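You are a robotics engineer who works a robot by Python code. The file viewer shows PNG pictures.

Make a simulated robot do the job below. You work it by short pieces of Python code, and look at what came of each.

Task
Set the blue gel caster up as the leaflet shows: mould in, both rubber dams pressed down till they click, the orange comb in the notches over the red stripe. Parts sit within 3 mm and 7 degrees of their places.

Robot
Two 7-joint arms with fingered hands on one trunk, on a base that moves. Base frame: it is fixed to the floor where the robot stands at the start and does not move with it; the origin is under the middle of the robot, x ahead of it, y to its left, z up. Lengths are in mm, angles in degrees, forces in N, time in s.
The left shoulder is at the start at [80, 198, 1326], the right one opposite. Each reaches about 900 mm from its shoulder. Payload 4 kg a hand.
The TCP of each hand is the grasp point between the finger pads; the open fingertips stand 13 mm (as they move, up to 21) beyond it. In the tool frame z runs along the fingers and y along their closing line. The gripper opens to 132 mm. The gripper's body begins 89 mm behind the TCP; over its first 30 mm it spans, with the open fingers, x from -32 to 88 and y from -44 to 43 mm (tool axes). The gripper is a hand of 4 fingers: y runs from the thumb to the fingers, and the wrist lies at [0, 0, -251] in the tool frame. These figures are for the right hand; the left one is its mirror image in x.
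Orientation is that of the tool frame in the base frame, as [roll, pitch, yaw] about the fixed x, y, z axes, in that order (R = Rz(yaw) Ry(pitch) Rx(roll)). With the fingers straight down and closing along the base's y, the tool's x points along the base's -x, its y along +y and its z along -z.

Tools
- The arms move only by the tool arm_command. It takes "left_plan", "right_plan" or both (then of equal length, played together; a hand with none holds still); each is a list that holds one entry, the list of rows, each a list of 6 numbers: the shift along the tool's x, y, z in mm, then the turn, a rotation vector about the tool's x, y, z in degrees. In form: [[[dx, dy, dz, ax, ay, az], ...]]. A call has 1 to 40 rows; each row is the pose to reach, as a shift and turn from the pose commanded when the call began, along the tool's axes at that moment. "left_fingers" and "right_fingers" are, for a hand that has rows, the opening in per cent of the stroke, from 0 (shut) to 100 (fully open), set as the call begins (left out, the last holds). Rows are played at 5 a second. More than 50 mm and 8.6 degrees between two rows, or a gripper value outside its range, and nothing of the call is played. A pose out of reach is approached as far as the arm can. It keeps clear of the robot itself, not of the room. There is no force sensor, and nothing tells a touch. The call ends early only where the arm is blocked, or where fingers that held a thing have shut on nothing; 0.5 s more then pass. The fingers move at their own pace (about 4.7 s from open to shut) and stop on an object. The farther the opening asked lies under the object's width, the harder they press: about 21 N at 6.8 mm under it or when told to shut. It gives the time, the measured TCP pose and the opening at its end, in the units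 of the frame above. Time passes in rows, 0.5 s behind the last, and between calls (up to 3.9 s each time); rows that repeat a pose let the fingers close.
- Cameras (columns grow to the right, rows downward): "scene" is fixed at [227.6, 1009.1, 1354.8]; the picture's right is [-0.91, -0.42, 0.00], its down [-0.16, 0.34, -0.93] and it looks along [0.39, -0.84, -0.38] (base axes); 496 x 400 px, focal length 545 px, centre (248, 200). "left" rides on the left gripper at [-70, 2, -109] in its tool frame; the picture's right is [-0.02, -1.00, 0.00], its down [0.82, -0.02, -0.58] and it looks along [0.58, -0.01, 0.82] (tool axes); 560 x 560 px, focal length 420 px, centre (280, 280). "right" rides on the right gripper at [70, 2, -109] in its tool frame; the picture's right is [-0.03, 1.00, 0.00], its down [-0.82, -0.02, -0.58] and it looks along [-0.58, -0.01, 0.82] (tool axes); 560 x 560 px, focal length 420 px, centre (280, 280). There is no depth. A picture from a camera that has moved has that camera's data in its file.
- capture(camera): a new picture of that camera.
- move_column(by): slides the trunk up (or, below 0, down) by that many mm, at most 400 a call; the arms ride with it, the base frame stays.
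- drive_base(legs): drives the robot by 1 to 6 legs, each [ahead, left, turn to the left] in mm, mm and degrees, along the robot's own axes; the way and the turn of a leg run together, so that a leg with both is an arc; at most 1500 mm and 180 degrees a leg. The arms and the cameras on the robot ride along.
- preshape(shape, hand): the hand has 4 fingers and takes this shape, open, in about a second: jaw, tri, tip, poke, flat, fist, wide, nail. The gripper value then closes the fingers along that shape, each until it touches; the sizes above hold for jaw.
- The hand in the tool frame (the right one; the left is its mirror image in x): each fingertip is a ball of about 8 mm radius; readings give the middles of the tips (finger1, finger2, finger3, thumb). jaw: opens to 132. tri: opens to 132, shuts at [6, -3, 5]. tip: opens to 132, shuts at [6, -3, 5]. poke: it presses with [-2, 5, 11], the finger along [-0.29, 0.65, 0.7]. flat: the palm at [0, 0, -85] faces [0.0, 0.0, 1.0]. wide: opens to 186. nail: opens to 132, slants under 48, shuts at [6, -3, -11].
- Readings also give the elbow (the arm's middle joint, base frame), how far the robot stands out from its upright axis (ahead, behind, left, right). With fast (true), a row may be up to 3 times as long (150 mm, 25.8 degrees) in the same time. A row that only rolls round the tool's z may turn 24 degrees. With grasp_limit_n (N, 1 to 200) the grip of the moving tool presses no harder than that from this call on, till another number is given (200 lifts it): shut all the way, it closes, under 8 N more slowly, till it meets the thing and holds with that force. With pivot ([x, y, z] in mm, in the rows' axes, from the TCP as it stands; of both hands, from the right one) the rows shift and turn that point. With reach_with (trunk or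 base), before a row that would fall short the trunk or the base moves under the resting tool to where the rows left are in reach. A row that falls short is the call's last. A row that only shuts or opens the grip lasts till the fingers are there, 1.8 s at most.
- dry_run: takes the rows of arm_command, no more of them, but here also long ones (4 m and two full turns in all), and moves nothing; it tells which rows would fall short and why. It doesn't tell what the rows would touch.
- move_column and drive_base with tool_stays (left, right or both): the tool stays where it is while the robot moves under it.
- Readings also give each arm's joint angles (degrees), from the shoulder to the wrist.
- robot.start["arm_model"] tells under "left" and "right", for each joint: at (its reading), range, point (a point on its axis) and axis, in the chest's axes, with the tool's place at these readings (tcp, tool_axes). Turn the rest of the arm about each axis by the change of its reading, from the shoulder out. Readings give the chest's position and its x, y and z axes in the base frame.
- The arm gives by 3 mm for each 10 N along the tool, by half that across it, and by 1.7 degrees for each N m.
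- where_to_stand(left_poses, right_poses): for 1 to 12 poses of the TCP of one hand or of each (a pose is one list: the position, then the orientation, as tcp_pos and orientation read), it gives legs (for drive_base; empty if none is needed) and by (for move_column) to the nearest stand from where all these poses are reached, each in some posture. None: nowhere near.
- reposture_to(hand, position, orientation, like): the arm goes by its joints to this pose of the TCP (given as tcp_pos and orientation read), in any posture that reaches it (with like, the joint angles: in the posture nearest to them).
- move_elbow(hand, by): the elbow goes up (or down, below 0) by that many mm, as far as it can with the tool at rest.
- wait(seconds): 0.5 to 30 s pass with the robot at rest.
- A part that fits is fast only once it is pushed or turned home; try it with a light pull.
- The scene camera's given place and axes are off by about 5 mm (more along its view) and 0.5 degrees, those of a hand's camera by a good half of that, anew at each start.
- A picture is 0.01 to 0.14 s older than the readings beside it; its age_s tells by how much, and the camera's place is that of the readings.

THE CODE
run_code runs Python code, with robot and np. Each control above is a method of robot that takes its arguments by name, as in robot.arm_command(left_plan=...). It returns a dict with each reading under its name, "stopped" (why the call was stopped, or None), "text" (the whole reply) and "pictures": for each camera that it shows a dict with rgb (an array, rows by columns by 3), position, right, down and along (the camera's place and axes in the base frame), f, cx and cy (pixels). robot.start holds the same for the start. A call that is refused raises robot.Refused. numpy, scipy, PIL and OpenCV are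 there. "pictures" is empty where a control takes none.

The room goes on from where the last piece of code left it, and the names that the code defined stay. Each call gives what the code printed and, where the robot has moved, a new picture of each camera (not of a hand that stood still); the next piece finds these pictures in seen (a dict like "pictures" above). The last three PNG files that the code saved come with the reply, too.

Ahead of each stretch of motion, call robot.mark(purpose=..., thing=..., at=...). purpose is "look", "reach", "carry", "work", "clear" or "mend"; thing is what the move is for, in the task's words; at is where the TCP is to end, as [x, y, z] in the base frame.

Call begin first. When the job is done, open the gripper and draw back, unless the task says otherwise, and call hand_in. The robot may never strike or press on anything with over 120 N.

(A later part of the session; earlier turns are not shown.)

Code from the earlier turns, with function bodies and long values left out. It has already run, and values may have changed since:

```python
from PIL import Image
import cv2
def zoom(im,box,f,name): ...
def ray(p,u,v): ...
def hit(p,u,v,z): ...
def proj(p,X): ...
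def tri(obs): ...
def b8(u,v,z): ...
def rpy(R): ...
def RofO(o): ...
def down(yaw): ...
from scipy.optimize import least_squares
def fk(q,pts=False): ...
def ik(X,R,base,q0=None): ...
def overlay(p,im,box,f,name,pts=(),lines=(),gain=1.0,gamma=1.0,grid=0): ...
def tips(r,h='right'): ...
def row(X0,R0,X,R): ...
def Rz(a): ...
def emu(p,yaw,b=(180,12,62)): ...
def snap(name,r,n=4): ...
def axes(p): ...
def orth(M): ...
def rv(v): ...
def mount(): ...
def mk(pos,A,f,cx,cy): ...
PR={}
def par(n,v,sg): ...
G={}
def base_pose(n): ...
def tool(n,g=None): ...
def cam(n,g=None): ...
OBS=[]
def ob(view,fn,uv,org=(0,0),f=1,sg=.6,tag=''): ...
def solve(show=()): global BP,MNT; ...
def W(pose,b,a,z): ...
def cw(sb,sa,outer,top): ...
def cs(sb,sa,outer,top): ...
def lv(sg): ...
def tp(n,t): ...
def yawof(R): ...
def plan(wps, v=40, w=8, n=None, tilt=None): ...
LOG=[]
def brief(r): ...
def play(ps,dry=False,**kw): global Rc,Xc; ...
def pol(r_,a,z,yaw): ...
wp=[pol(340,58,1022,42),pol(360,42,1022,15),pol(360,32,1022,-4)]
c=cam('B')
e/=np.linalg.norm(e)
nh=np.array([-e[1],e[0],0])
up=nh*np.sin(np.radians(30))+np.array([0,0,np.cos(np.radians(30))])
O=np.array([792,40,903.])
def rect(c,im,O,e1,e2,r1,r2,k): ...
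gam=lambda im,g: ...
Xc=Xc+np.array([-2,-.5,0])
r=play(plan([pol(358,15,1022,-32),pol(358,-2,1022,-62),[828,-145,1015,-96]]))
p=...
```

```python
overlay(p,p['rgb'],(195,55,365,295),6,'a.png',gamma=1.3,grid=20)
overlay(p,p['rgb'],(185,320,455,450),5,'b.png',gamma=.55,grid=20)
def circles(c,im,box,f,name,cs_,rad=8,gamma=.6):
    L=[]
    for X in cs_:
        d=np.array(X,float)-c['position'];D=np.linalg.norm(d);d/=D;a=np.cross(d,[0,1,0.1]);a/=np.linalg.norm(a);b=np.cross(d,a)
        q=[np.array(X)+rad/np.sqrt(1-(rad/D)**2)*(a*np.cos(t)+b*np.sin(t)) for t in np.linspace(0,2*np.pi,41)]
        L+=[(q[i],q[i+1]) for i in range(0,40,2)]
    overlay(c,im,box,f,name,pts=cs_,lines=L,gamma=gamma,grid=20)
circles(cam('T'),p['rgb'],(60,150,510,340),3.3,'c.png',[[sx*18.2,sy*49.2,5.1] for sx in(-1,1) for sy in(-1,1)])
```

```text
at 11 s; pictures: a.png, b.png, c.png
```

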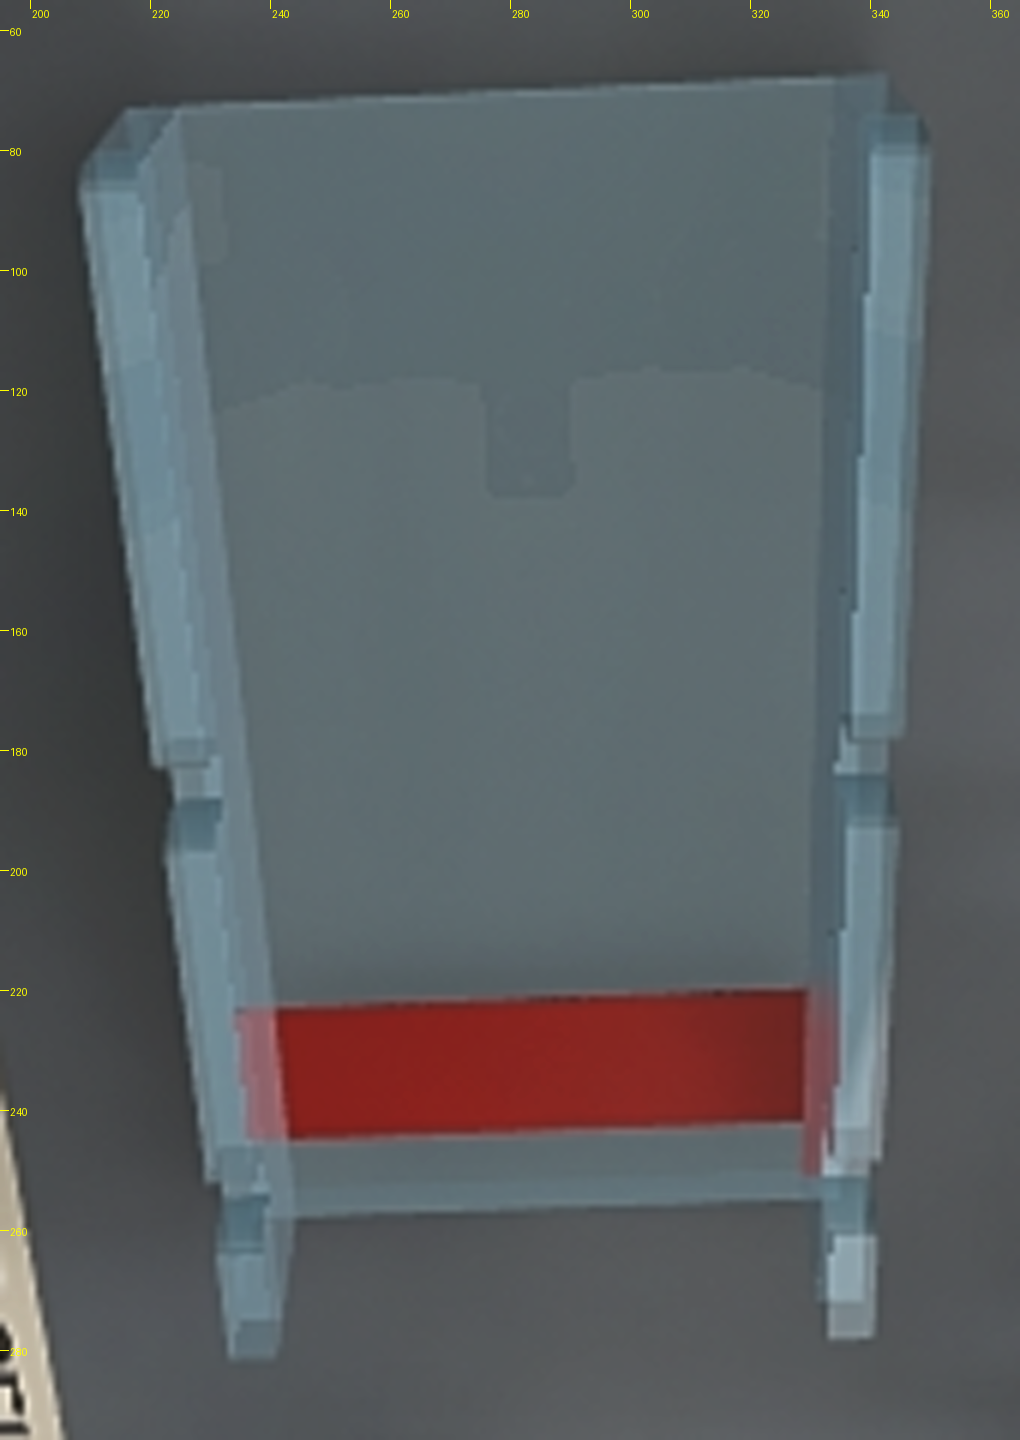

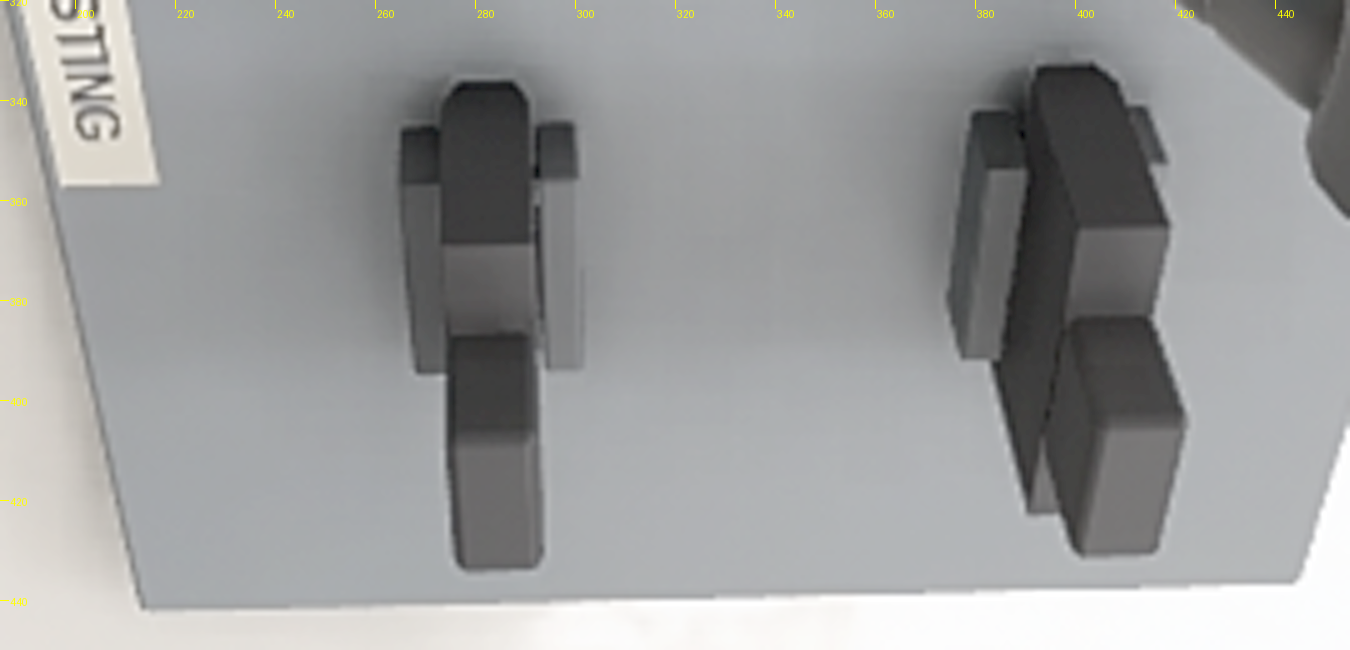

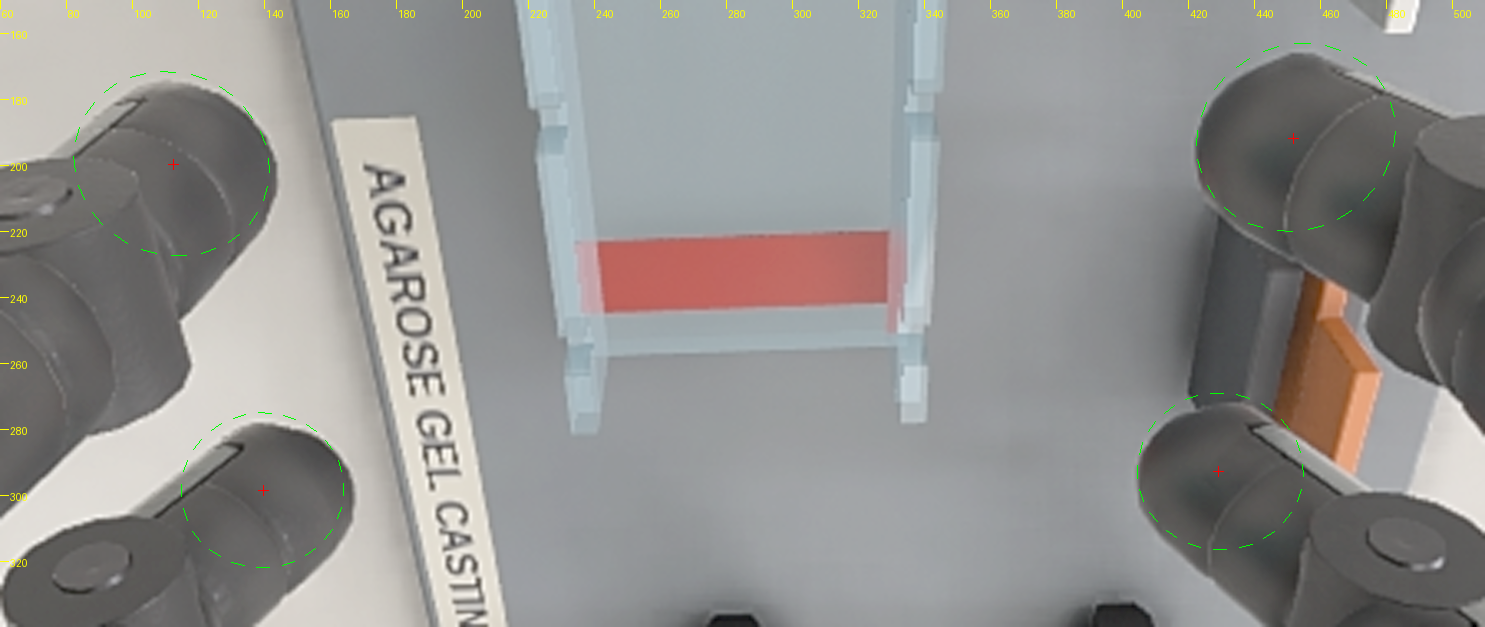

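```python
cT=cam('T')
for t,d in [([18.2,-49.2,5.1],(1.5,2.7)),([18.2,49.2,5.1],(.9,2.5)),([-18.2,-49.2,5.1],(2.6,2.8)),([-18.2,49.2,5.1],(.6,2.8))]:
    ob('T',(lambda t:lambda g:np.array(t))(t),proj(cT,t)+d,sg=1.2,tag='tip')
par('cap',[28,55,-20],20)
for dx,sy,uv in [(0,-1,(160,503)),(0,1,(1262,470)),(-36.4,-1,(211,772)),(-36.4,1,(1167,753))]:
    ob('T',(lambda dx,sy:lambda g:g['cap']*[1,sy,1]+[dx,0,0])(dx,sy),uv,f=2.4,sg=1,tag='cap')
par('zm',907,10);par('M',[832,-168,-6],30);par('md',[29,50,26,1.5,3,3.5,34],[.4,.5,5,1,2,1,1]) # half w, half l, height, chamfer a, chamfer z, notch half, notch a
onmat=lambda k:(lambda g:np.r_[g[k][:2],g['zm'],g[k][2]])
def mloc(g,sb,k):
    w,l,H,c,cz,n,na=g['md']
    a,z={'nb':(l,0),'fb':(-l,0),'nt':(l-c,H),'ft':(-l+c,H),'nc':(l,H-cz),'fc':(-l,H-cz),'m+':(n,H),'m-':(-n,H),'s+':(-na+n,H),'s-':(-na-n,H)}[k]
    return np.array([sb*w,a,z])
def mp_(pose,sb,k): return lambda g:W(pose(g),*mloc(g,sb,k))
for k,l_,r_ in [('nb',(127,108),(886,74)),('nt',(80,192),(930,153)),('ft',(225,1321),(877,1301)),('fc',(229,1359),(874,1337)),('m+',(149,741),(905,714)),('m-',(166,851),(899,827)),('s+',(204,1148),(884,1128)),('s-',(217,1253),(878,1234))]:
    ob('D',mp_(onmat('M'),-1,k),l_,(195,55),6,tag=k);ob('D',mp_(onmat('M'),1,k),r_,(195,55),6,tag=k)
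par('D1',[812,-305,-6],30);par('D2',[892,-315,-6],30);par('dd',[6,29,36,14,52,4],[.3,.4,10,.5,10,2]) # half t, half w, shoulder h, tab half, top h, foot half t
def dloc(g,sb,sa,k):
    t,w,h,tw,H,ft=g['dd'];return np.array({'sh':(sb*t,sa*w,h),'top':(sb*t,sa*tw,H),'root':(sb*t,sa*tw,h),'foot':(sb*ft,sa*w,0)}[k])
def dp(pose,sb,sa,k): return lambda g:W(pose(g),*dloc(g,sb,sa,k))
for n,L in [('D1',[(1,'sh',(443,244),(533,242)),(1,'top',(448,437),(541,434)),(-1,'top',(456,573),(544,570)),(1,'root',(446,336),(534,333)),(1,'foot',(458,82),(514,80))]),('D2',[(1,'sh',(1077,227),(1169,224)),(1,'top',(1097,422),(1188,419)),(-1,'top',(1076,558),(1160,555)),(1,'root',(1066,318),(1154,315)),(1,'foot',(1038,65),(1095,63)),(-1,'sh',(1029,514),None)])]:
    for sa,k,l_,r_ in L:
        ob('D',dp(onmat(n),-1,sa,k),l_,(185,320),5,tag=n+k)
        if r_: ob('D',dp(onmat(n),1,sa,k),r_,(185,320),5,tag=n+k)
def flat(n,v): par(n,v,50);return lambda g:np.r_[g[n],g['zm']]
F={n:flat(n,v) for n,v in dict(k1=[740,-390],k2=[915,-410],l1=[765,-165],l2=[780,-165],l3=[765,-288],l4=[750,-285]).items()}
ob('D',F['k1'],(141,609),(185,320),5);ob('D',F['k2'],(1298,581),(185,320),5);ob('D',F['l4'],(60,187),(185,320),5);ob('D',F['l3'],(160,185),(185,320),5)
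ob('D',F['l1'],(332,120),(60,150),3.3);ob('D',F['l2'],(415,117),(60,150),3.3)
ob('S',F['k1'],(990,268),(165,115),8,sg=1);ob('S',F['l4'],(845,345),(165,115),8,sg=1);ob('0',F['l4'],(166,553),sg=1)
for n,uv in (('D1',(700,168)),('D2',(499,135))): ob('S',dp(onmat(n),0,0,'top'),uv,(165,115),8,sg=1)
ob('S',mp_(onmat('M'),1,'nb'),(298,448),(165,115),8,sg=1);ob('S',mp_(onmat('M'),-1,'nb'),(443,474),(165,115),8,sg=1)
solve(['C','cd','zm','M','md','D1','D2','dd','cap'])
```

```text
rms 1.97 [(14, 'S', '', [0.1, -2.8]), (41, 'T', 'cap', [-19.9, -0.7]), (50, 'D', 'ft', [-0.7, -2.8]), (53, 'D', 'm+', [1.5, 5.8]), (54, 'D', 'm+', [-0.8, 5.1]), (55, 'D', 'm-', [1.3, 10.2]), (56, 'D', 'm-', [-0.9, 9.2])]
mp [-0.05 -1.71  0.89] +- [0.52 0.43 0.6 ]
mr [ 0.19 -0.13  0.07] +- [0.15 0.15 0.1 ]
ff [-0.09  0.59] +- [1.34 1.7 ]
C [595.28 480.98 917.81  -5.66] +- [0.91 1.16 1.06 0.16]
cd [35.64 71.21 63.72 24.05 30.41 33.85 11.24] +- [0.21 0.4  0.52 0.4  0.42 0.6  0.51]
zm [907.72] +- [1.14]
M [ 828.23 -156.69   -5.3 ] +- [0.55 0.76 0.16]
md [29.71 49.06 25.17  1.41 -5.05  5.43 35.78] +- [0.21 0.51 1.19 0.3  0.84 0.19 0.43]
D1 [ 809.74 -303.08   -5.38] +- [0.66 1.06 0.47]
D2 [ 889.98 -310.59   -4.6 ] +- [0.75 1.16 0.42]
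dd [ 5.74 29.44 30.6  13.53 47.82  3.9 ] +- [0.1  0.33 0.39 0.21 0.46 0.21]
cap [ 25.68  58.26 -14.02] +- [0.65 0.57 1.  ]
at 11 s; pictures: none, as the robot has not moved
```

```python
OBS[:]=[o for o in OBS if o[4]!='cap'];PR.pop('cap')
par('mn',3.9,1);G.pop('md')
def mloc(g,sb,k):
    w,l,H,c,cz,n,na=g['md'];m=g['mn'][0]
    a,z={'nb':(l,0),'fb':(-l,0),'nt':(l-c,H),'ft':(-l+c,H),'nc':(l,H-cz),'fc':(-l,H-cz),'m+':(m+n,H),'m-':(m-n,H),'s+':(-na+n,H),'s-':(-na-n,H)}[k]
    return np.array([sb*w,a,z])
solve(['C','cd','zm','M','md','mn','D1','D2','dd'])
c=cam('D');Mp=onmat('M')(G)
for uv in [(930,153),(905,714),(905,738),(899,827),(884,1128),(882,1160),(878,1234),(877,1301),(874,1337)]:
    print(uv,(Rz(-Mp[3])@(hit(c,195+uv[0]/6,55+uv[1]/6,Mp[2]+G['md'][2])-Mp[:3])).round(1))
```

```text
rms 0.63 [(14, 'S', '', [0.1, -2.8])]
mp [ 0.11 -1.25  1.2 ] +- [0.51 0.46 0.55]
mr [ 0.06 -0.18  0.02] +- [0.14 0.15 0.13]
ff [-0.26  0.6 ] +- [1.34 1.7 ]
C [595.18 481.36 918.18  -5.65] +- [0.93 1.16 1.06 0.17]
cd [35.66 71.31 63.8  24.05 30.45 33.85 11.26] +- [0.21 0.4  0.51 0.39 0.42 0.6  0.51]
zm [908.52] +- [1.13]
M [ 828.44 -157.27   -5.29] +- [0.56 0.72 0.17]
md [29.52 49.41 25.55  1.53 -3.02  4.96 34.73] +- [0.19 0.43 1.07 0.26 0.64 0.14 0.36]
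mn [3.2] +- [0.24]
D1 [ 810.06 -302.91   -5.32] +- [0.69 1.08 0.48]
D2 [ 890.14 -310.28   -4.48] +- [0.75 1.23 0.43]
dd [ 5.73 29.45 30.47 13.55 47.63  3.89] +- [0.1  0.34 0.39 0.21 0.45 0.21]
(930, 153) [29.4 48.  25.6]
(905, 714) [29.7  7.8 25.6]
(905, 738) [29.8  5.8 25.6]
(899, 827) [29.6 -1.7 25.6]
(884, 1128) [ 29.7 -29.5  25.6]
(882, 1160) [ 29.6 -32.8  25.6]
(878, 1234) [ 29.6 -40.4  25.6]
(877, 1301) [ 29.8 -47.7  25.6]
(874, 1337) [ 29.7 -51.6  25.6]
at 11 s; pictures: none, as the robot has not moved
```

```python
OBS[:]=[o for o in OBS if o[4] not in('ft','fc','m+','s+')]
for k,l_,r_ in [('fc',(225,1321),(877,1301)),('ft',(228,1359),(875,1337)),('m+',(151,766),(905,738)),('s+',(206,1182),(882,1160))]:
    sg=1.5 if k=='fc' else .6
    ob('D',mp_(onmat('M'),-1,k),l_,(195,55),6,sg,tag=k);ob('D',mp_(onmat('M'),1,k),r_,(195,55),6,sg,tag=k)
par('md',[29,50,28,1.5,6,3.5,34],[.4,.5,5,1,3,1,1]);G.pop('md')
solve(['C','cd','zm','M','md','mn','D1','D2','dd'])
```

```text
rms 0.58 [(14, 'S', '', [0.1, -2.7])]
mp [ 0.27 -1.28  1.21] +- [0.51 0.46 0.55]
mr [ 0.01 -0.16  0.02] +- [0.14 0.15 0.13]
ff [0.06 0.64] +- [1.34 1.7 ]
C [595.18 481.44 918.33  -5.65] +- [0.93 1.16 1.05 0.17]
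cd [35.65 71.32 63.82 24.04 30.45 33.83 11.27] +- [0.21 0.4  0.51 0.39 0.42 0.6  0.51]
zm [908.82] +- [1.12]
M [ 828.37 -158.04   -5.31] +- [0.55 0.7  0.17]
md [29.25 49.97 27.87  0.85  6.73  3.68 34.17] +- [0.17 0.38 1.01 0.25 1.09 0.12 0.31]
mn [3.95] +- [0.21]
D1 [ 810.09 -302.81   -5.33] +- [0.69 1.07 0.48]
D2 [ 890.09 -310.19   -4.45] +- [0.75 1.22 0.43]
dd [ 5.72 29.45 30.4  13.55 47.54  3.88] +- [0.1  0.33 0.39 0.21 0.45 0.21]
at 11 s; pictures: none, as the robot has not moved
```

```python
c=cam('D')
print('grey comb',[hit(c,u/2.4,v/2.4,955).round() for u,v in [(1280,75),(1222,288)]],'stand',hit(c,1080/2.4,255/2.4,909).round(),'orange',hit(c,1130/2.4,628/2.4,955).round())
tgt=np.array([828.4,-158.0,936.3])-[1,0,1]
robot.mark(purpose='reach',thing='mould',at=[828.4,-158.0,936.3])
r=play(plan([[tgt[0],tgt[1],965,-95.3],[*tgt,-95.3]],v=20),right_fingers=57)
if r:
    p=snap('E',r);print(base_pose('E')[0]);overlay(p,p['rgb'],(150,60,420,380),4.5,'a.png',gamma=1.2,grid=20)
```

```text
grey comb [array([ 923., -101.,  955.]), array([ 920., -131.,  955.])] stand [ 913. -135.  909.] orange [ 914. -195.  955.]
t 13.1 stopped None tcp [ 829.1 -158.5  935.4] yaw -95.5 meas-cmd [ 1.7 -0.5  0.1] [-0.   0.1  0.2] w 74.9 q [81.9, -1.2, 57.8, 50.2, 129.1, 135.9, 115.2] chest z 1364.7
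  tips [[17.5, 44.9, 4.9], [-18.2, 45.1, 5.2], [-17.5, -44.3, 5.0], [17.7, -46.2, 5.0]]
[ 828.76120573 -157.97827735  934.43973457]
at 13 s; pictures: scene, right, a.png
```

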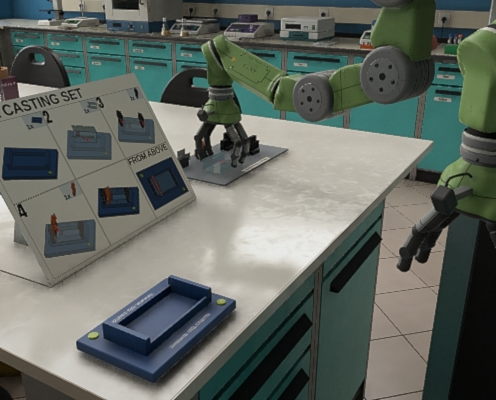

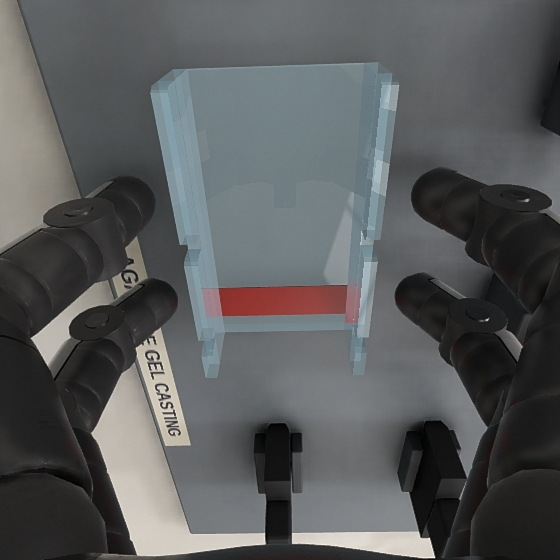

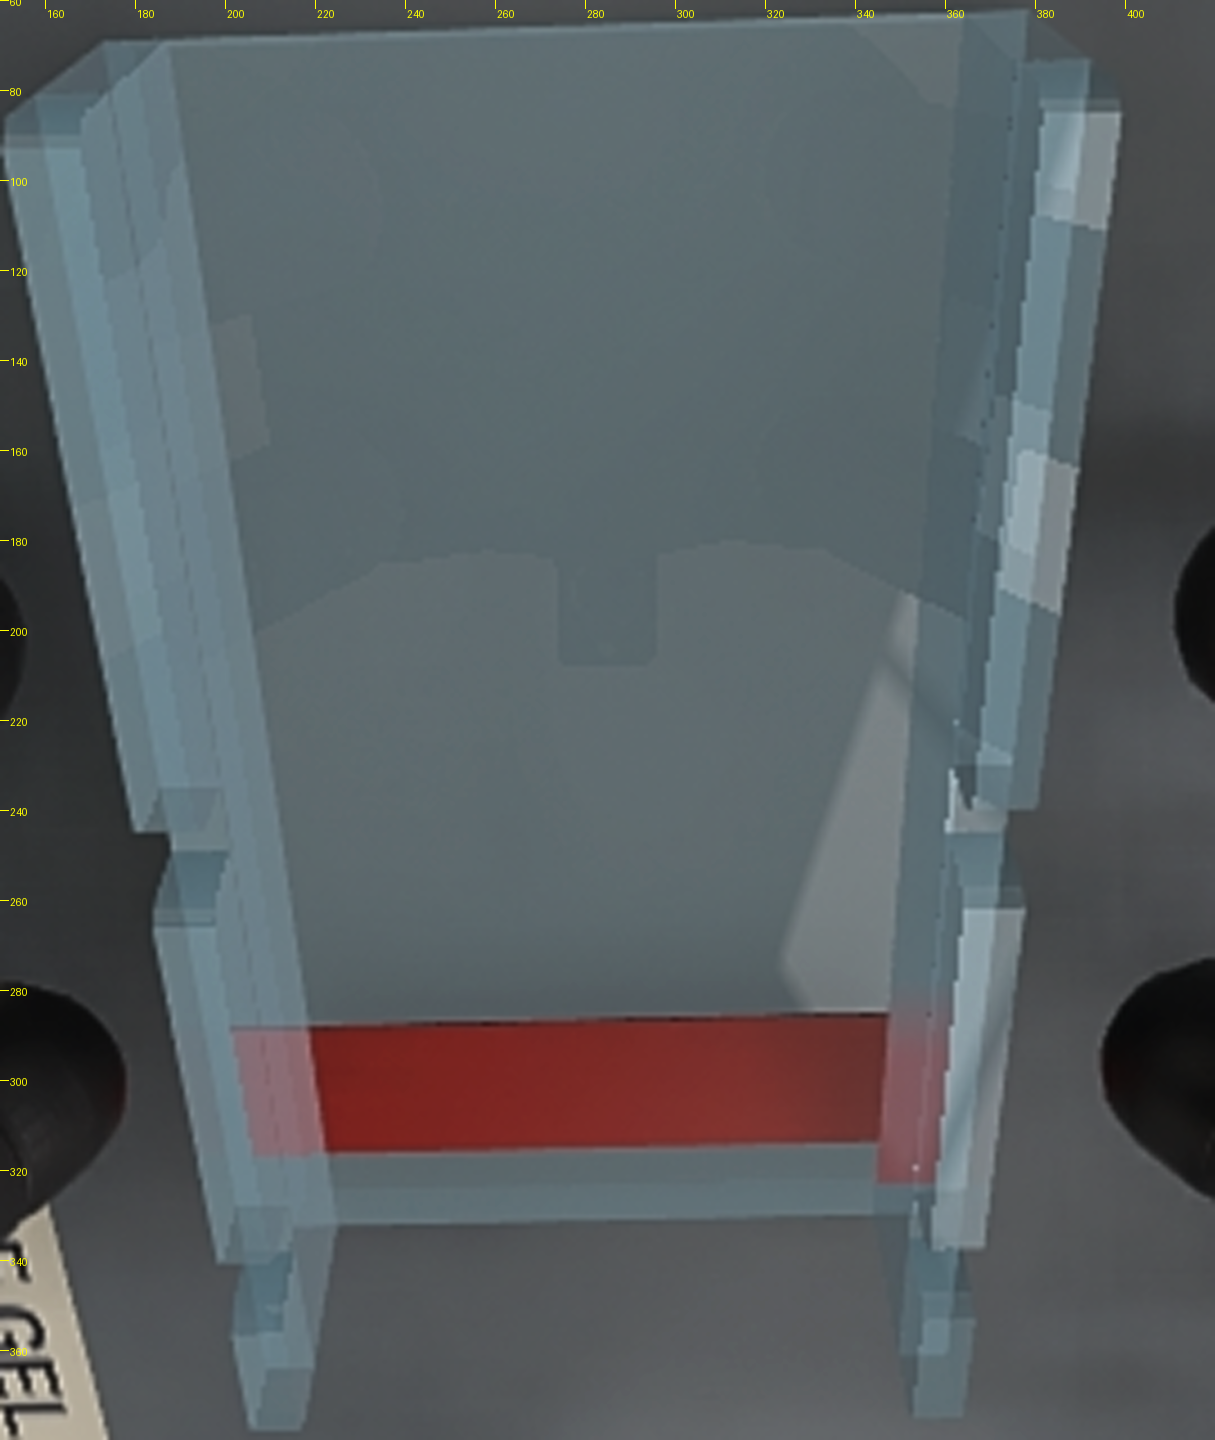

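```python
for k,l_,r_ in [('nb',(105,42),(1027,9)),('nt',(4,149),(1121,113)),('ft',(248,1431),(963,1416)),('m+',(134,832),(1037,808)),('m-',(153,927),(1025,908)),('s+',(217,1263),(984,1248)),('s-',(231,1335),(975,1319))]:
    ob('E',mp_(onmat('M'),-1,k),l_,(150,60),4.5,tag=k);ob('E',mp_(onmat('M'),1,k),r_,(150,60),4.5,tag=k)
ob('E',F['k1'],(188.5,533.5),sg=1);ob('E',F['l4'],(166,446),sg=1);ob('E',F['l3'],(191,445.5),sg=1)
solve(['C','zm','M','md','vE'])
X,R=tool('E');print(X,yawof(R),'mould in tool',R.T@(onmat('M')(G)[:3]-X))
overlay(cam('E'),p['rgb'],(150,400,480,560),4,'a.png',pts=[F[k](G) for k in F]+[dp(onmat(n),sb,1,k)(G) for n in('D1','D2') for sb in(-1,1) for k in('sh','foot','top')],gamma=.55,grid=20)
```

```text
rms 0.58 [(14, 'S', '', [0.1, -2.7])]
mp [ 0.07 -1.05  0.83] +- [0.48 0.4  0.52]
mr [ 0.   -0.18 -0.03] +- [0.12 0.13 0.12]
ff [0.14 0.7 ] +- [1.27 1.7 ]
C [595.08 481.45 918.58  -5.63] +- [0.92 1.14 1.02 0.17]
zm [909.07] +- [0.87]
M [ 828.07 -158.15   -5.3 ] +- [0.43 0.52 0.15]
md [29.28 50.18 27.51  1.    7.02  3.75 34.27] +- [0.14 0.28 0.49 0.16 1.06 0.07 0.22]
vE [ 0.32 -0.13  0.06  0.01 -0.03 -0.02] +- [0.39 0.37 0.39 0.07 0.07 0.06]
[ 829.14596473 -158.21129319  934.69530068] -95.52585753402802 mould in tool [-0.07413429 -1.07036116 25.62074515]
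at 13 s; pictures: a.png
```

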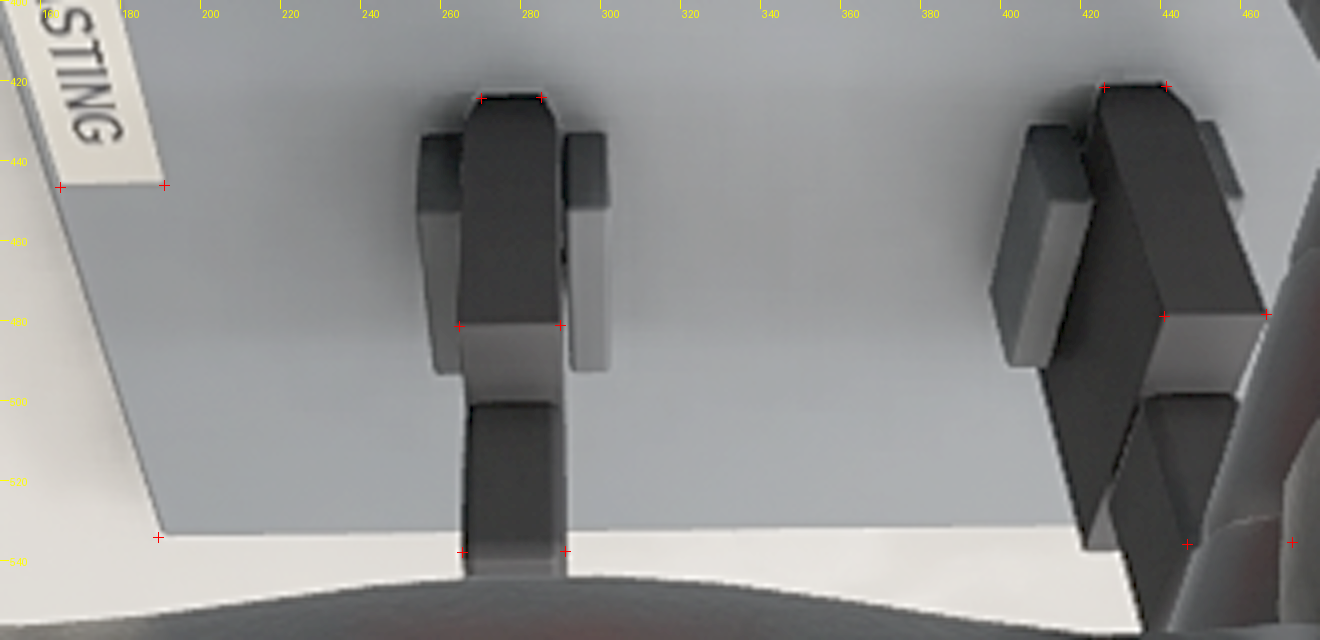

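```python
T_=(Xc+[-1,0,1.9],down(-95.2))
r=play([T_]*4,right_fingers=0,grasp_limit_n=12)
p=snap('F',r)
def mlines(Xm,Rm,g=None):
    g=g or G;L=[]
    P=lambda sb,k:Xm+Rm@mloc(g,sb,k)
    for sb in(-1,1):
        for a,b in [('nb','nc'),('nc','nt'),('nt','m+'),('m-','s+'),('s-','ft'),('ft','fc'),('fc','fb')]:L.append((P(sb,a),P(sb,b)))
    return L+[(P(-1,'nb'),P(1,'nb')),(P(-1,'fb'),P(1,'fb'))]
overlay(cam('F'),p['rgb'],(150,60,420,380),4.5,'a.png',gamma=1.2,grid=20)
```

```text
t 14.4 stopped None tcp [ 827.6 -158.7  937.2] yaw -95.0 meas-cmd [ 1.2 -0.7  0. ] [ 0.1 -0.  -0.2] w 53.4 q [81.9, -1.4, 58.3, 50.1, 128.8, 136.3, 114.3] chest z 1364.7
  tips [[17.8, 35.0, 5.2], [-17.8, 34.7, 5.1], [-18.2, -34.7, 4.4], [18.0, -34.4, 5.1]]
at 14 s; pictures: scene, right, a.png
```

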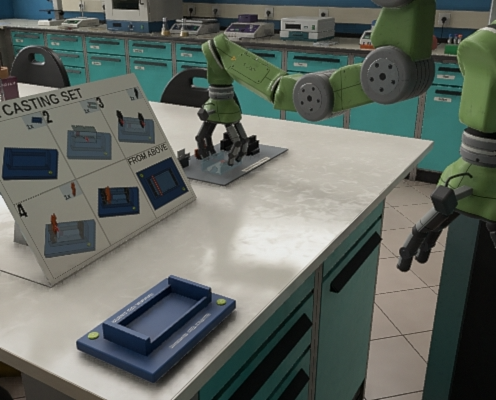

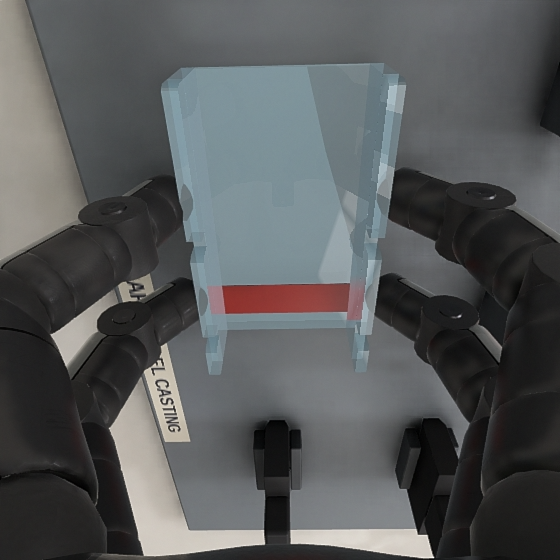

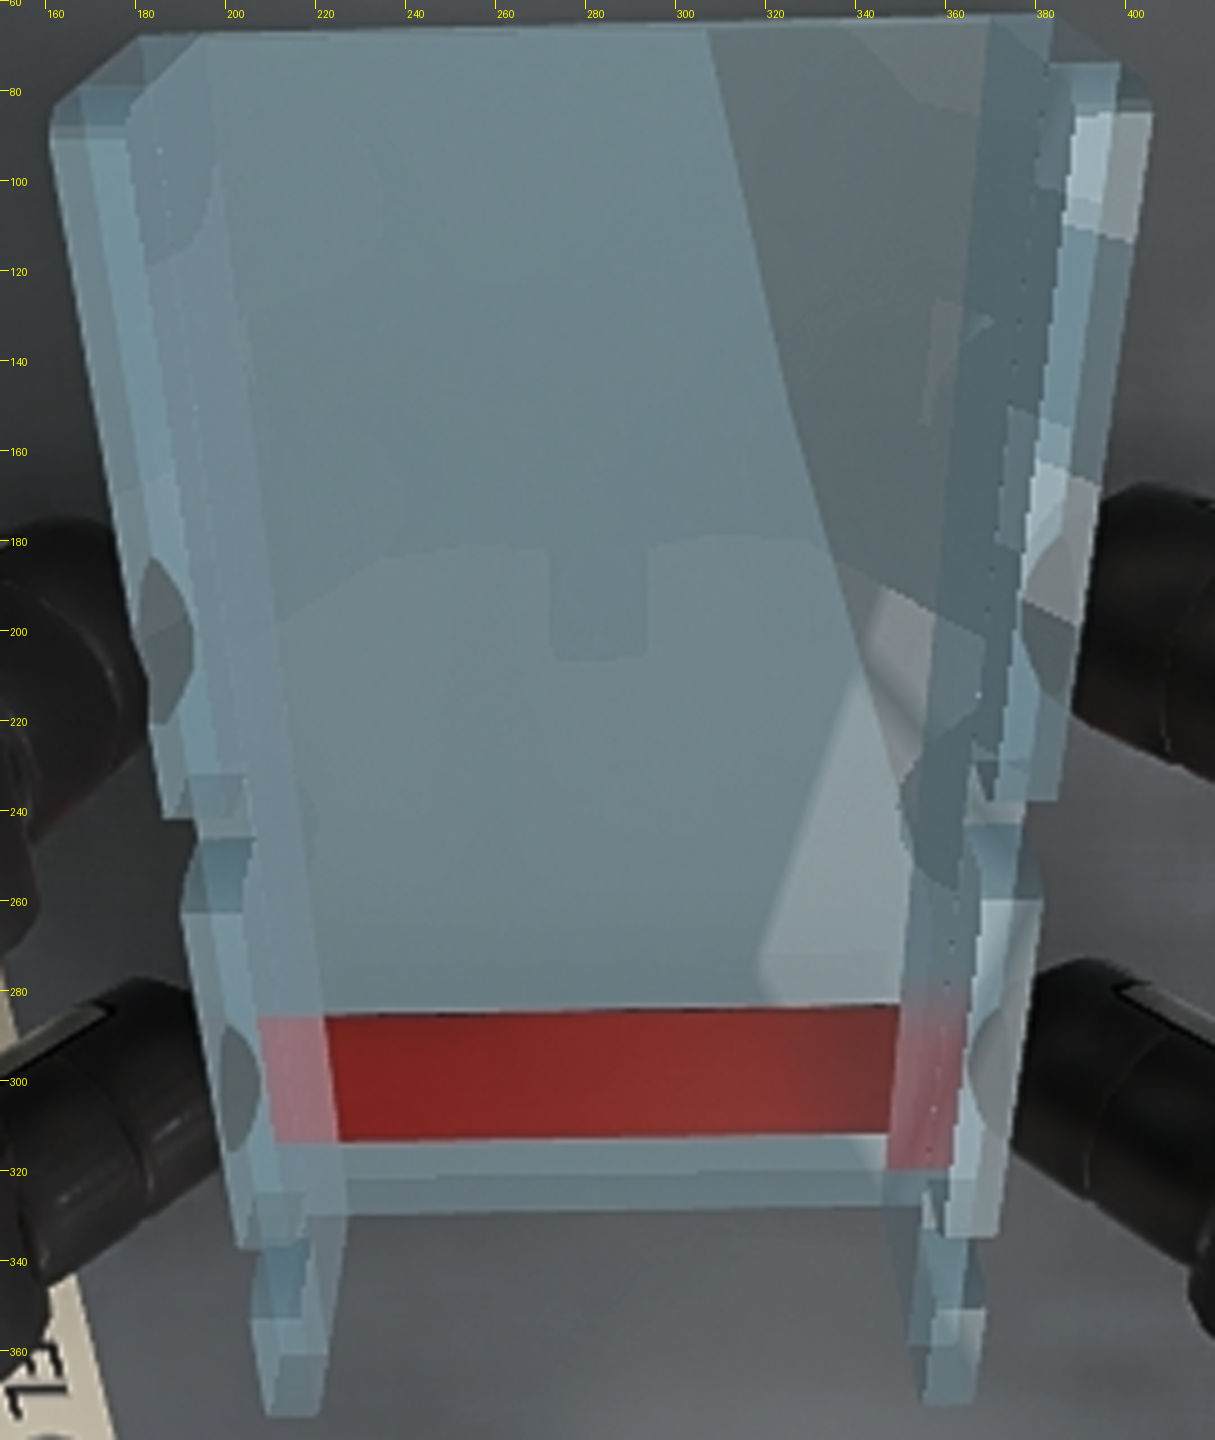

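```python
robot.mark(purpose='carry',thing='mould',at=[595.1,481.4,946])
wp=[[Xc[0],Xc[1],975,-95.2],[800,-120,1010,-80],pol(355,-2,1018,-48),pol(358,22,1018,-15),[660,300,1012,30],[605,450,998,75],[595.1,481.4,982,84.4]]
r=play(plan(wp,v=35,w=7.5))
if r:
    p=snap('G',r);overlay(cam('G'),p['rgb'],(130,0,440,220),4.5,'a.png',gamma=.8,grid=20);overlay(cam('G'),p['rgb'],(130,190,440,410),4.5,'b.png',gamma=.8,grid=20)
```

```text
t 15.7 stopped stopped in row 5 (right hand): the held thing left the tool; the commanded pose is now the measured one tcp [ 798.7 -117.8 1012.7] yaw -78.7 meas-cmd [ 203.6 -599.2   30.7] [  0.16   0.12 163.1 ] w 24.7 q [77.9, -15.2, 82.8, 46.5, 116.7, 151.7, 90.1] chest z 1364.5
  tips [[18.1, 17.5, 5.1], [-17.8, 18.1, 5.0], [-17.8, -17.7, 5.3], [18.4, -21.5, 4.7]]
t: 15.7
left_tcp_pos: [219.9, 401.3, 1027.2]
left_orientation: [-180.0, 0.1, -117.7]
left_gripper_width: 131.9
left_shape: jaw
left_fingertips: [[-17.9, 74.4, 5.6], [17.6, 73.8, 5.2], [18.0, -73.9, 4.5], [-18.2, -74.3, 4.9]]
left_joint angles: [-10.6, -55.7, 96.1, 77.8, 105.8, 163.8, -153.6]
left_elbow: [40.6, 172.1, 1167.4]
right_tcp_pos: [798.7, -117.8, 1012.7]
right_orientation: [-179.9, 0.1, 101.3]
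right_gripper_width: 24.7
right_shape: jaw
right_fingertips: [[18.1, 17.5, 5.1], [-17.8, 18.1, 5.0], [-17.8, -17.7, 5.3], [18.4, -21.5, 4.7]]
right_joint angles: [77.9, -15.2, 82.8, 46.5, 116.7, 151.7, 90.1]
right_elbow: [516.8, -39.0, 1169.6]
right joints allow a turn about the tool's z of: [90.0, -270.0]
trunk travel left (down, up): [-774.0, 66.0]
robot x, y, heading: [183.4, 12.7, 62.4]
stands out: [455.0, 275.0, 285.0, 670.0]
chest position: [183.4, 16.0, 1364.5]
chest axes: [[0.4624, 0.8867, -0.0008], [-0.8867, 0.4624, 0.0003], [0.0007, 0.0006, 1.0]]
stopped in row 5 (right hand): the held thing left the tool; the commanded pose is now the measured one
at 16 s; pictures: scene, right, a.png, b.png
```

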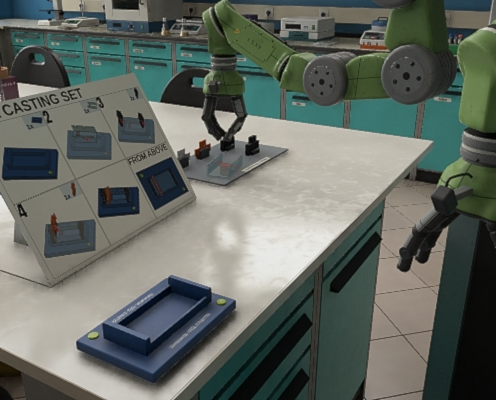

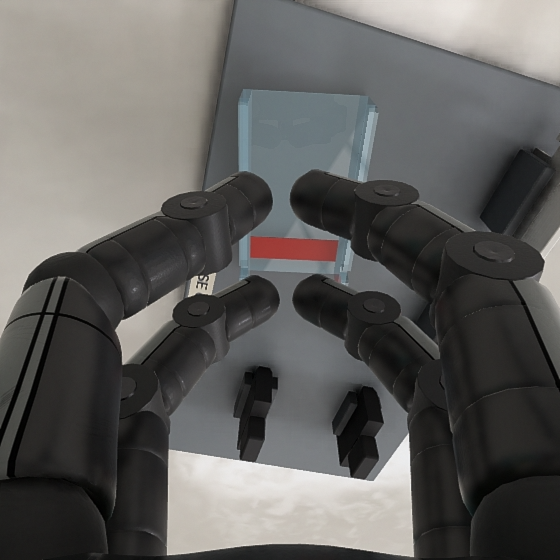

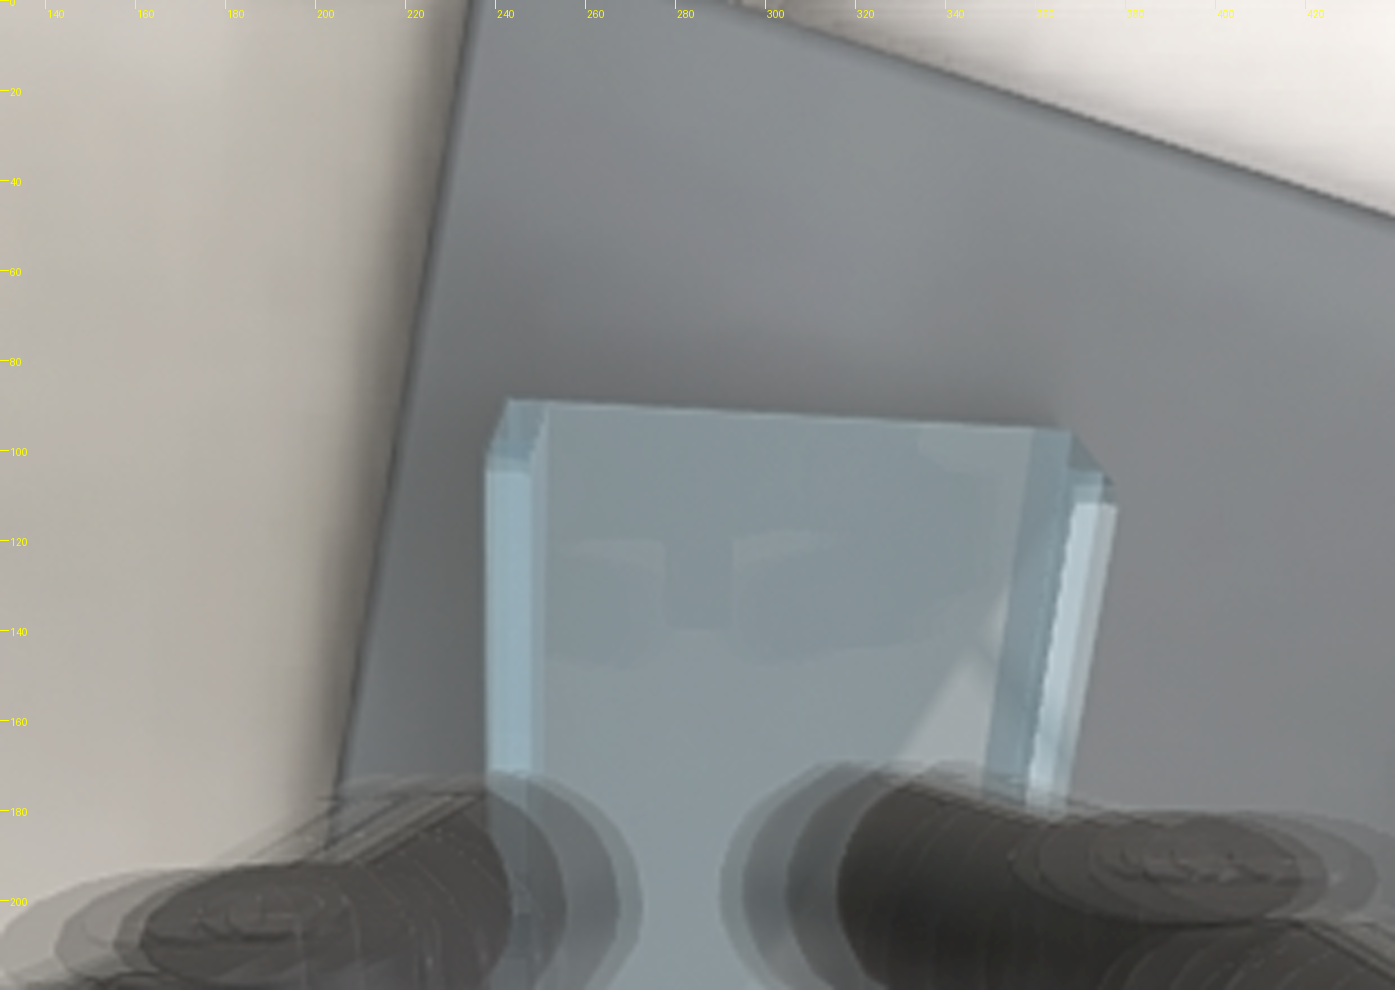

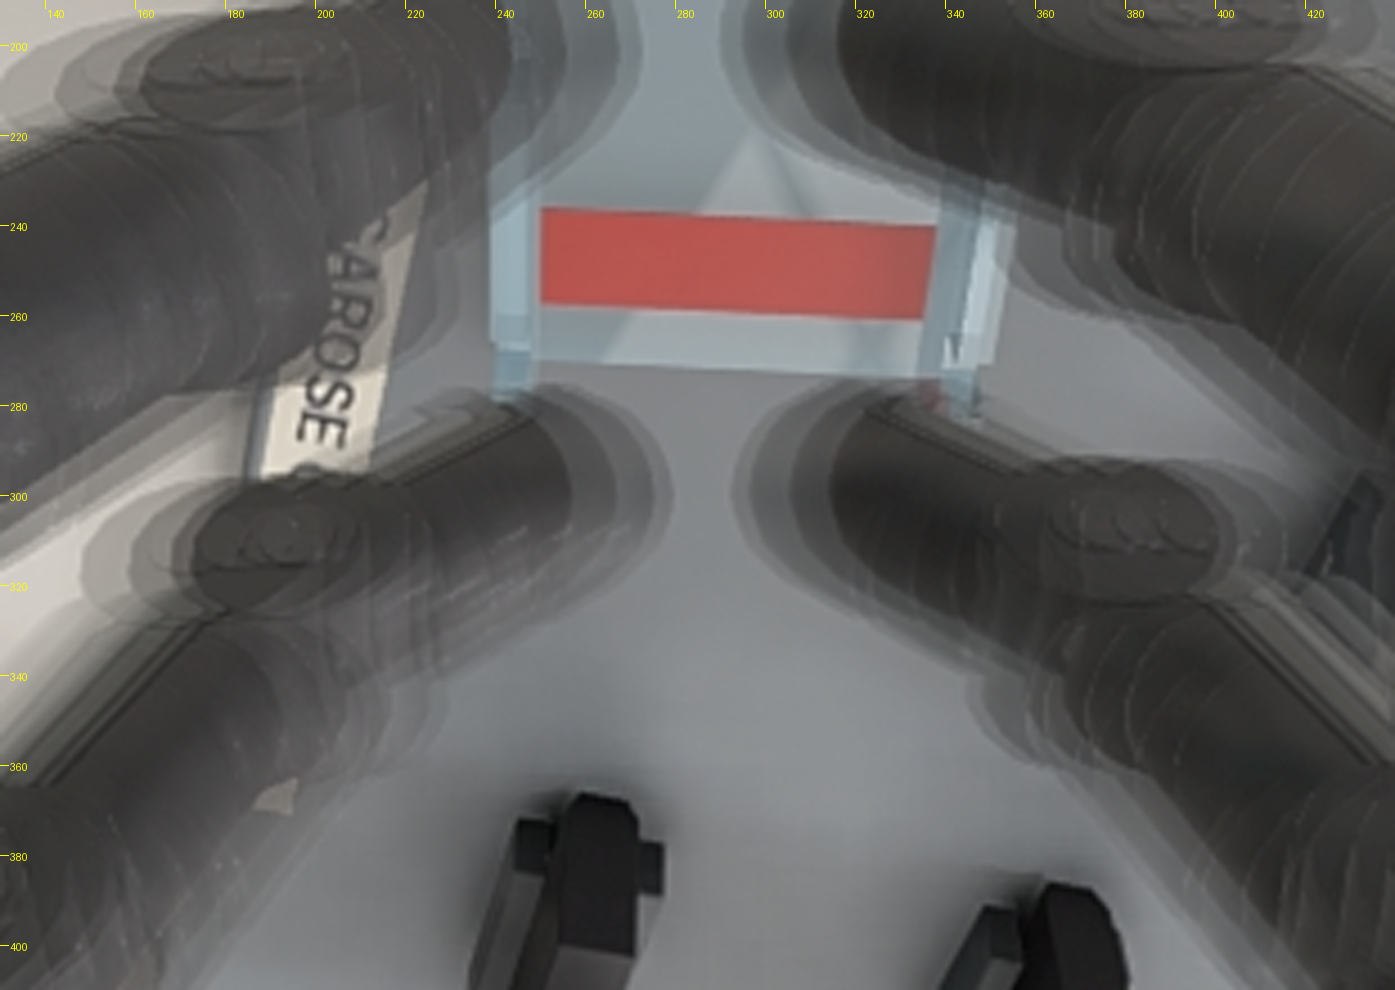

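```python
MNT=mount();Xc,Rc=base_pose('G')
def play(ps,dry=False,**kw):
    global Xc,Rc
    rows=[row(Xc,Rc,X,R) for X,R in ps]
    t=robot.dry_run(right_plan=[rows])['text'].split('\n')[0]
    if dry or 'every row' not in t: print(len(rows),t);return None
    r=robot.arm_command(right_plan=[rows],**kw);Xc,Rc=ps[-1];LOG.append((Xc,Rc,r));brief(r)
    if r['stopped']: Xc,Rc=np.array(r['right_tcp_pos']),RofO(r['right_orientation'])
    if 'short' in r['text']: print(r['text'])
    return r
par('M2',[812,-140,5],30)
for k,l_,r_ in [('nb',(508,399),(1072,430)),('nt',(486,471),(1117,507)),('s+',(491,341+855),(993,364+855))]:
    ob('G',mp_(onmat('M2'),-1,k),l_,(130,0),4.5,tag=k);ob('G',mp_(onmat('M2'),1,k),r_,(130,0),4.5,tag=k)
solve(['M2'])
def fitpose(c,pts,X0_,R0_,pri=(50,50,50,20,20,20)):
    def f(x): return np.concatenate([(proj(c,X0_+x[:3]+rv(x[3:])@R0_@P)-uv)/.5 for P,uv in pts]+[x/np.array(pri)])
    q=least_squares(f,np.zeros(6));print('fit',(X0_+q.x[:3]).round(2),q.x[3:].round(2),'sd',np.sqrt(np.diag(np.linalg.inv(q.jac.T@q.jac))).round(2),'rms px',(np.sqrt((q.fun[:-6]**2).mean())*.5).round(2))
    return X0_+q.x[:3],rv(q.x[3:])@R0_
def mpts(L,org,f): return [(mloc(G,sb,k),np.array(uv)/f+org) for k,l_,r_ in L for sb,uv in((-1,l_),(1,r_)) if uv]
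RmT=down(-90).T
fitpose(cam('T'),mpts([('nb',(141,37),(1054,14)),('nt',(49,139),(1153,113)),('ft',(267,1417),(974,1404)),('m+',(163,819),(1058,800)),('m-',(180,913),(1043,899)),('s+',(237,1249),(997,1237)),('s-',(250,1319),(986,1309))],(150,60),4.5),np.array([0,0,27.]),RmT)
q=robot.capture(camera='right');print(q['text'])
Mp=onmat('M2')(G)
overlay(cam('G'),q['pictures']['right']['rgb'],(130,50,450,500),3,'a.png',lines=mlines(Mp[:3],Rz(Mp[3])),pts=[dp(onmat(n),sb,1,k)(G) for n in('D1','D2') for sb in(-1,1) for k in('sh','foot','top')],gamma=.8)
```

```text
rms 0.57 [(14, 'S', '', [0.1, -2.7])]
mp [ 0.   -1.09  0.63] +- [0.48 0.39 0.52]
mr [-0.01 -0.17 -0.02] +- [0.12 0.13 0.12]
ff [0.15 0.7 ] +- [1.26 1.7 ]
M2 [ 810.13 -138.16    6.9 ] +- [0.58 0.69 0.2 ]
fit [-0.33  0.47 27.19] [ 0.19 -0.23  0.32] sd [0.08 0.07 0.11 0.17 0.13 0.07] rms px 0.25
taken
at 16 s; pictures: a.png
```

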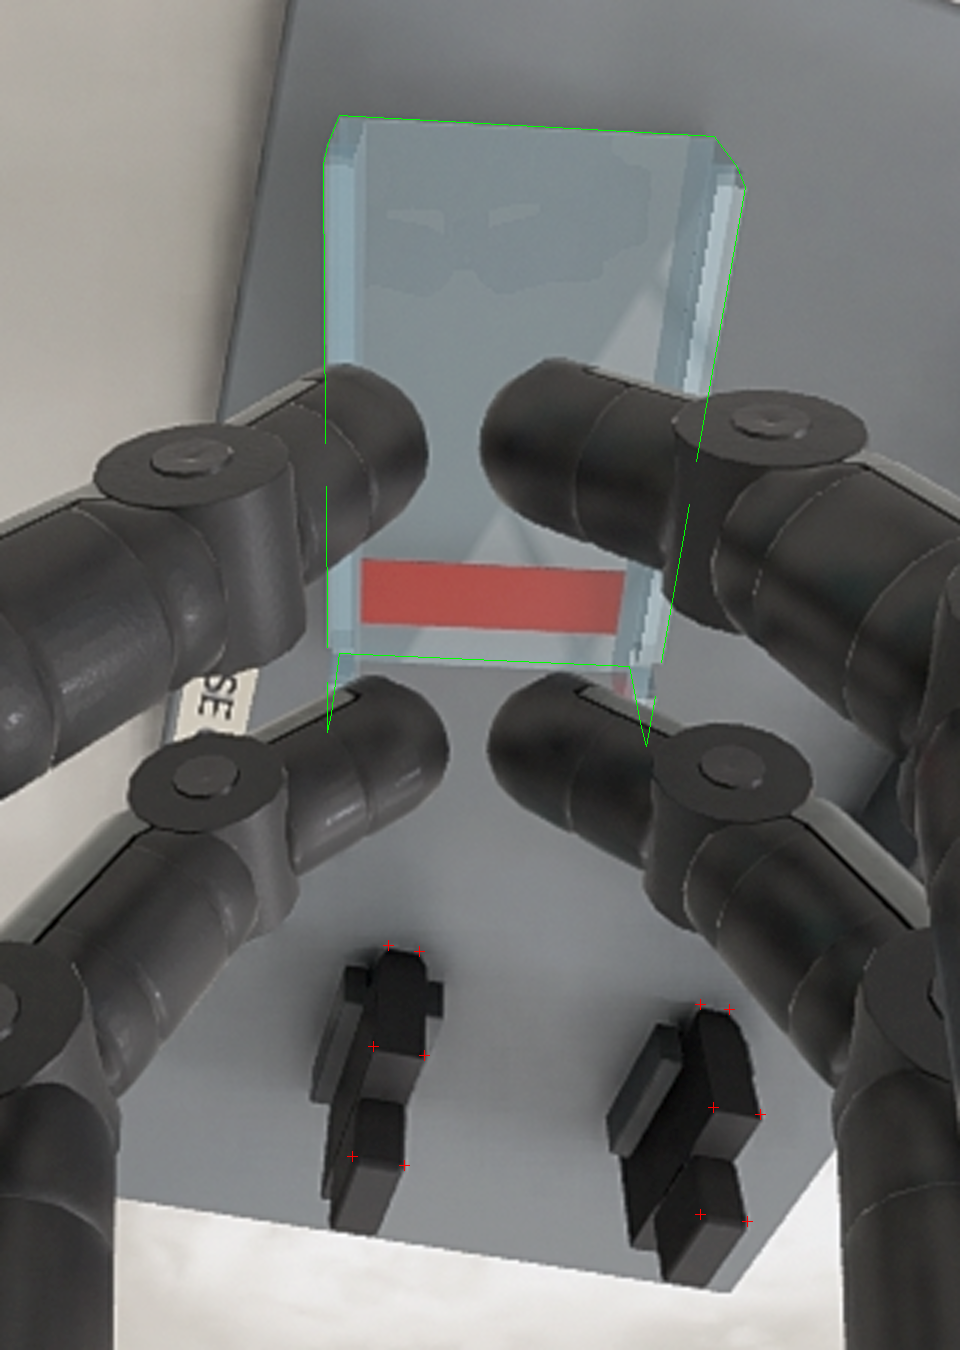

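```python
robot.mark(purpose='mend',thing='mould',at=[810.1,-137.7,932])
ps=plan([[810.1,-137.7,958,-83.1]],n=14)
ps+=[(np.array([810.1,-137.7,z]),down(-83.1)) for z in (953,946,939,934,932)]
r=play(ps,right_fingers=55)
if r:
    p=snap('H',r);print(base_pose('H')[0]);overlay(cam('H'),p['rgb'],(150,50,420,380),4.5,'a.png',gamma=1.2,grid=20)
```

```text
t 20.5 stopped None tcp [ 811.3 -137.8  931.7] yaw -82.9 meas-cmd [ 1.2 -0.1 -0.3] [ 0.3  0.1 -0.2] w 72.6 q [80.0, -7.7, 61.2, 53.9, 128.0, 137.3, 103.4] chest z 1364.5
  tips [[18.0, 43.7, 5.9], [-18.5, 44.0, 4.7], [-17.8, -44.4, 5.4], [18.3, -44.3, 6.1]]
[ 810.57435382 -137.32770508  931.64421293]
at 21 s; pictures: scene, right, a.png
```

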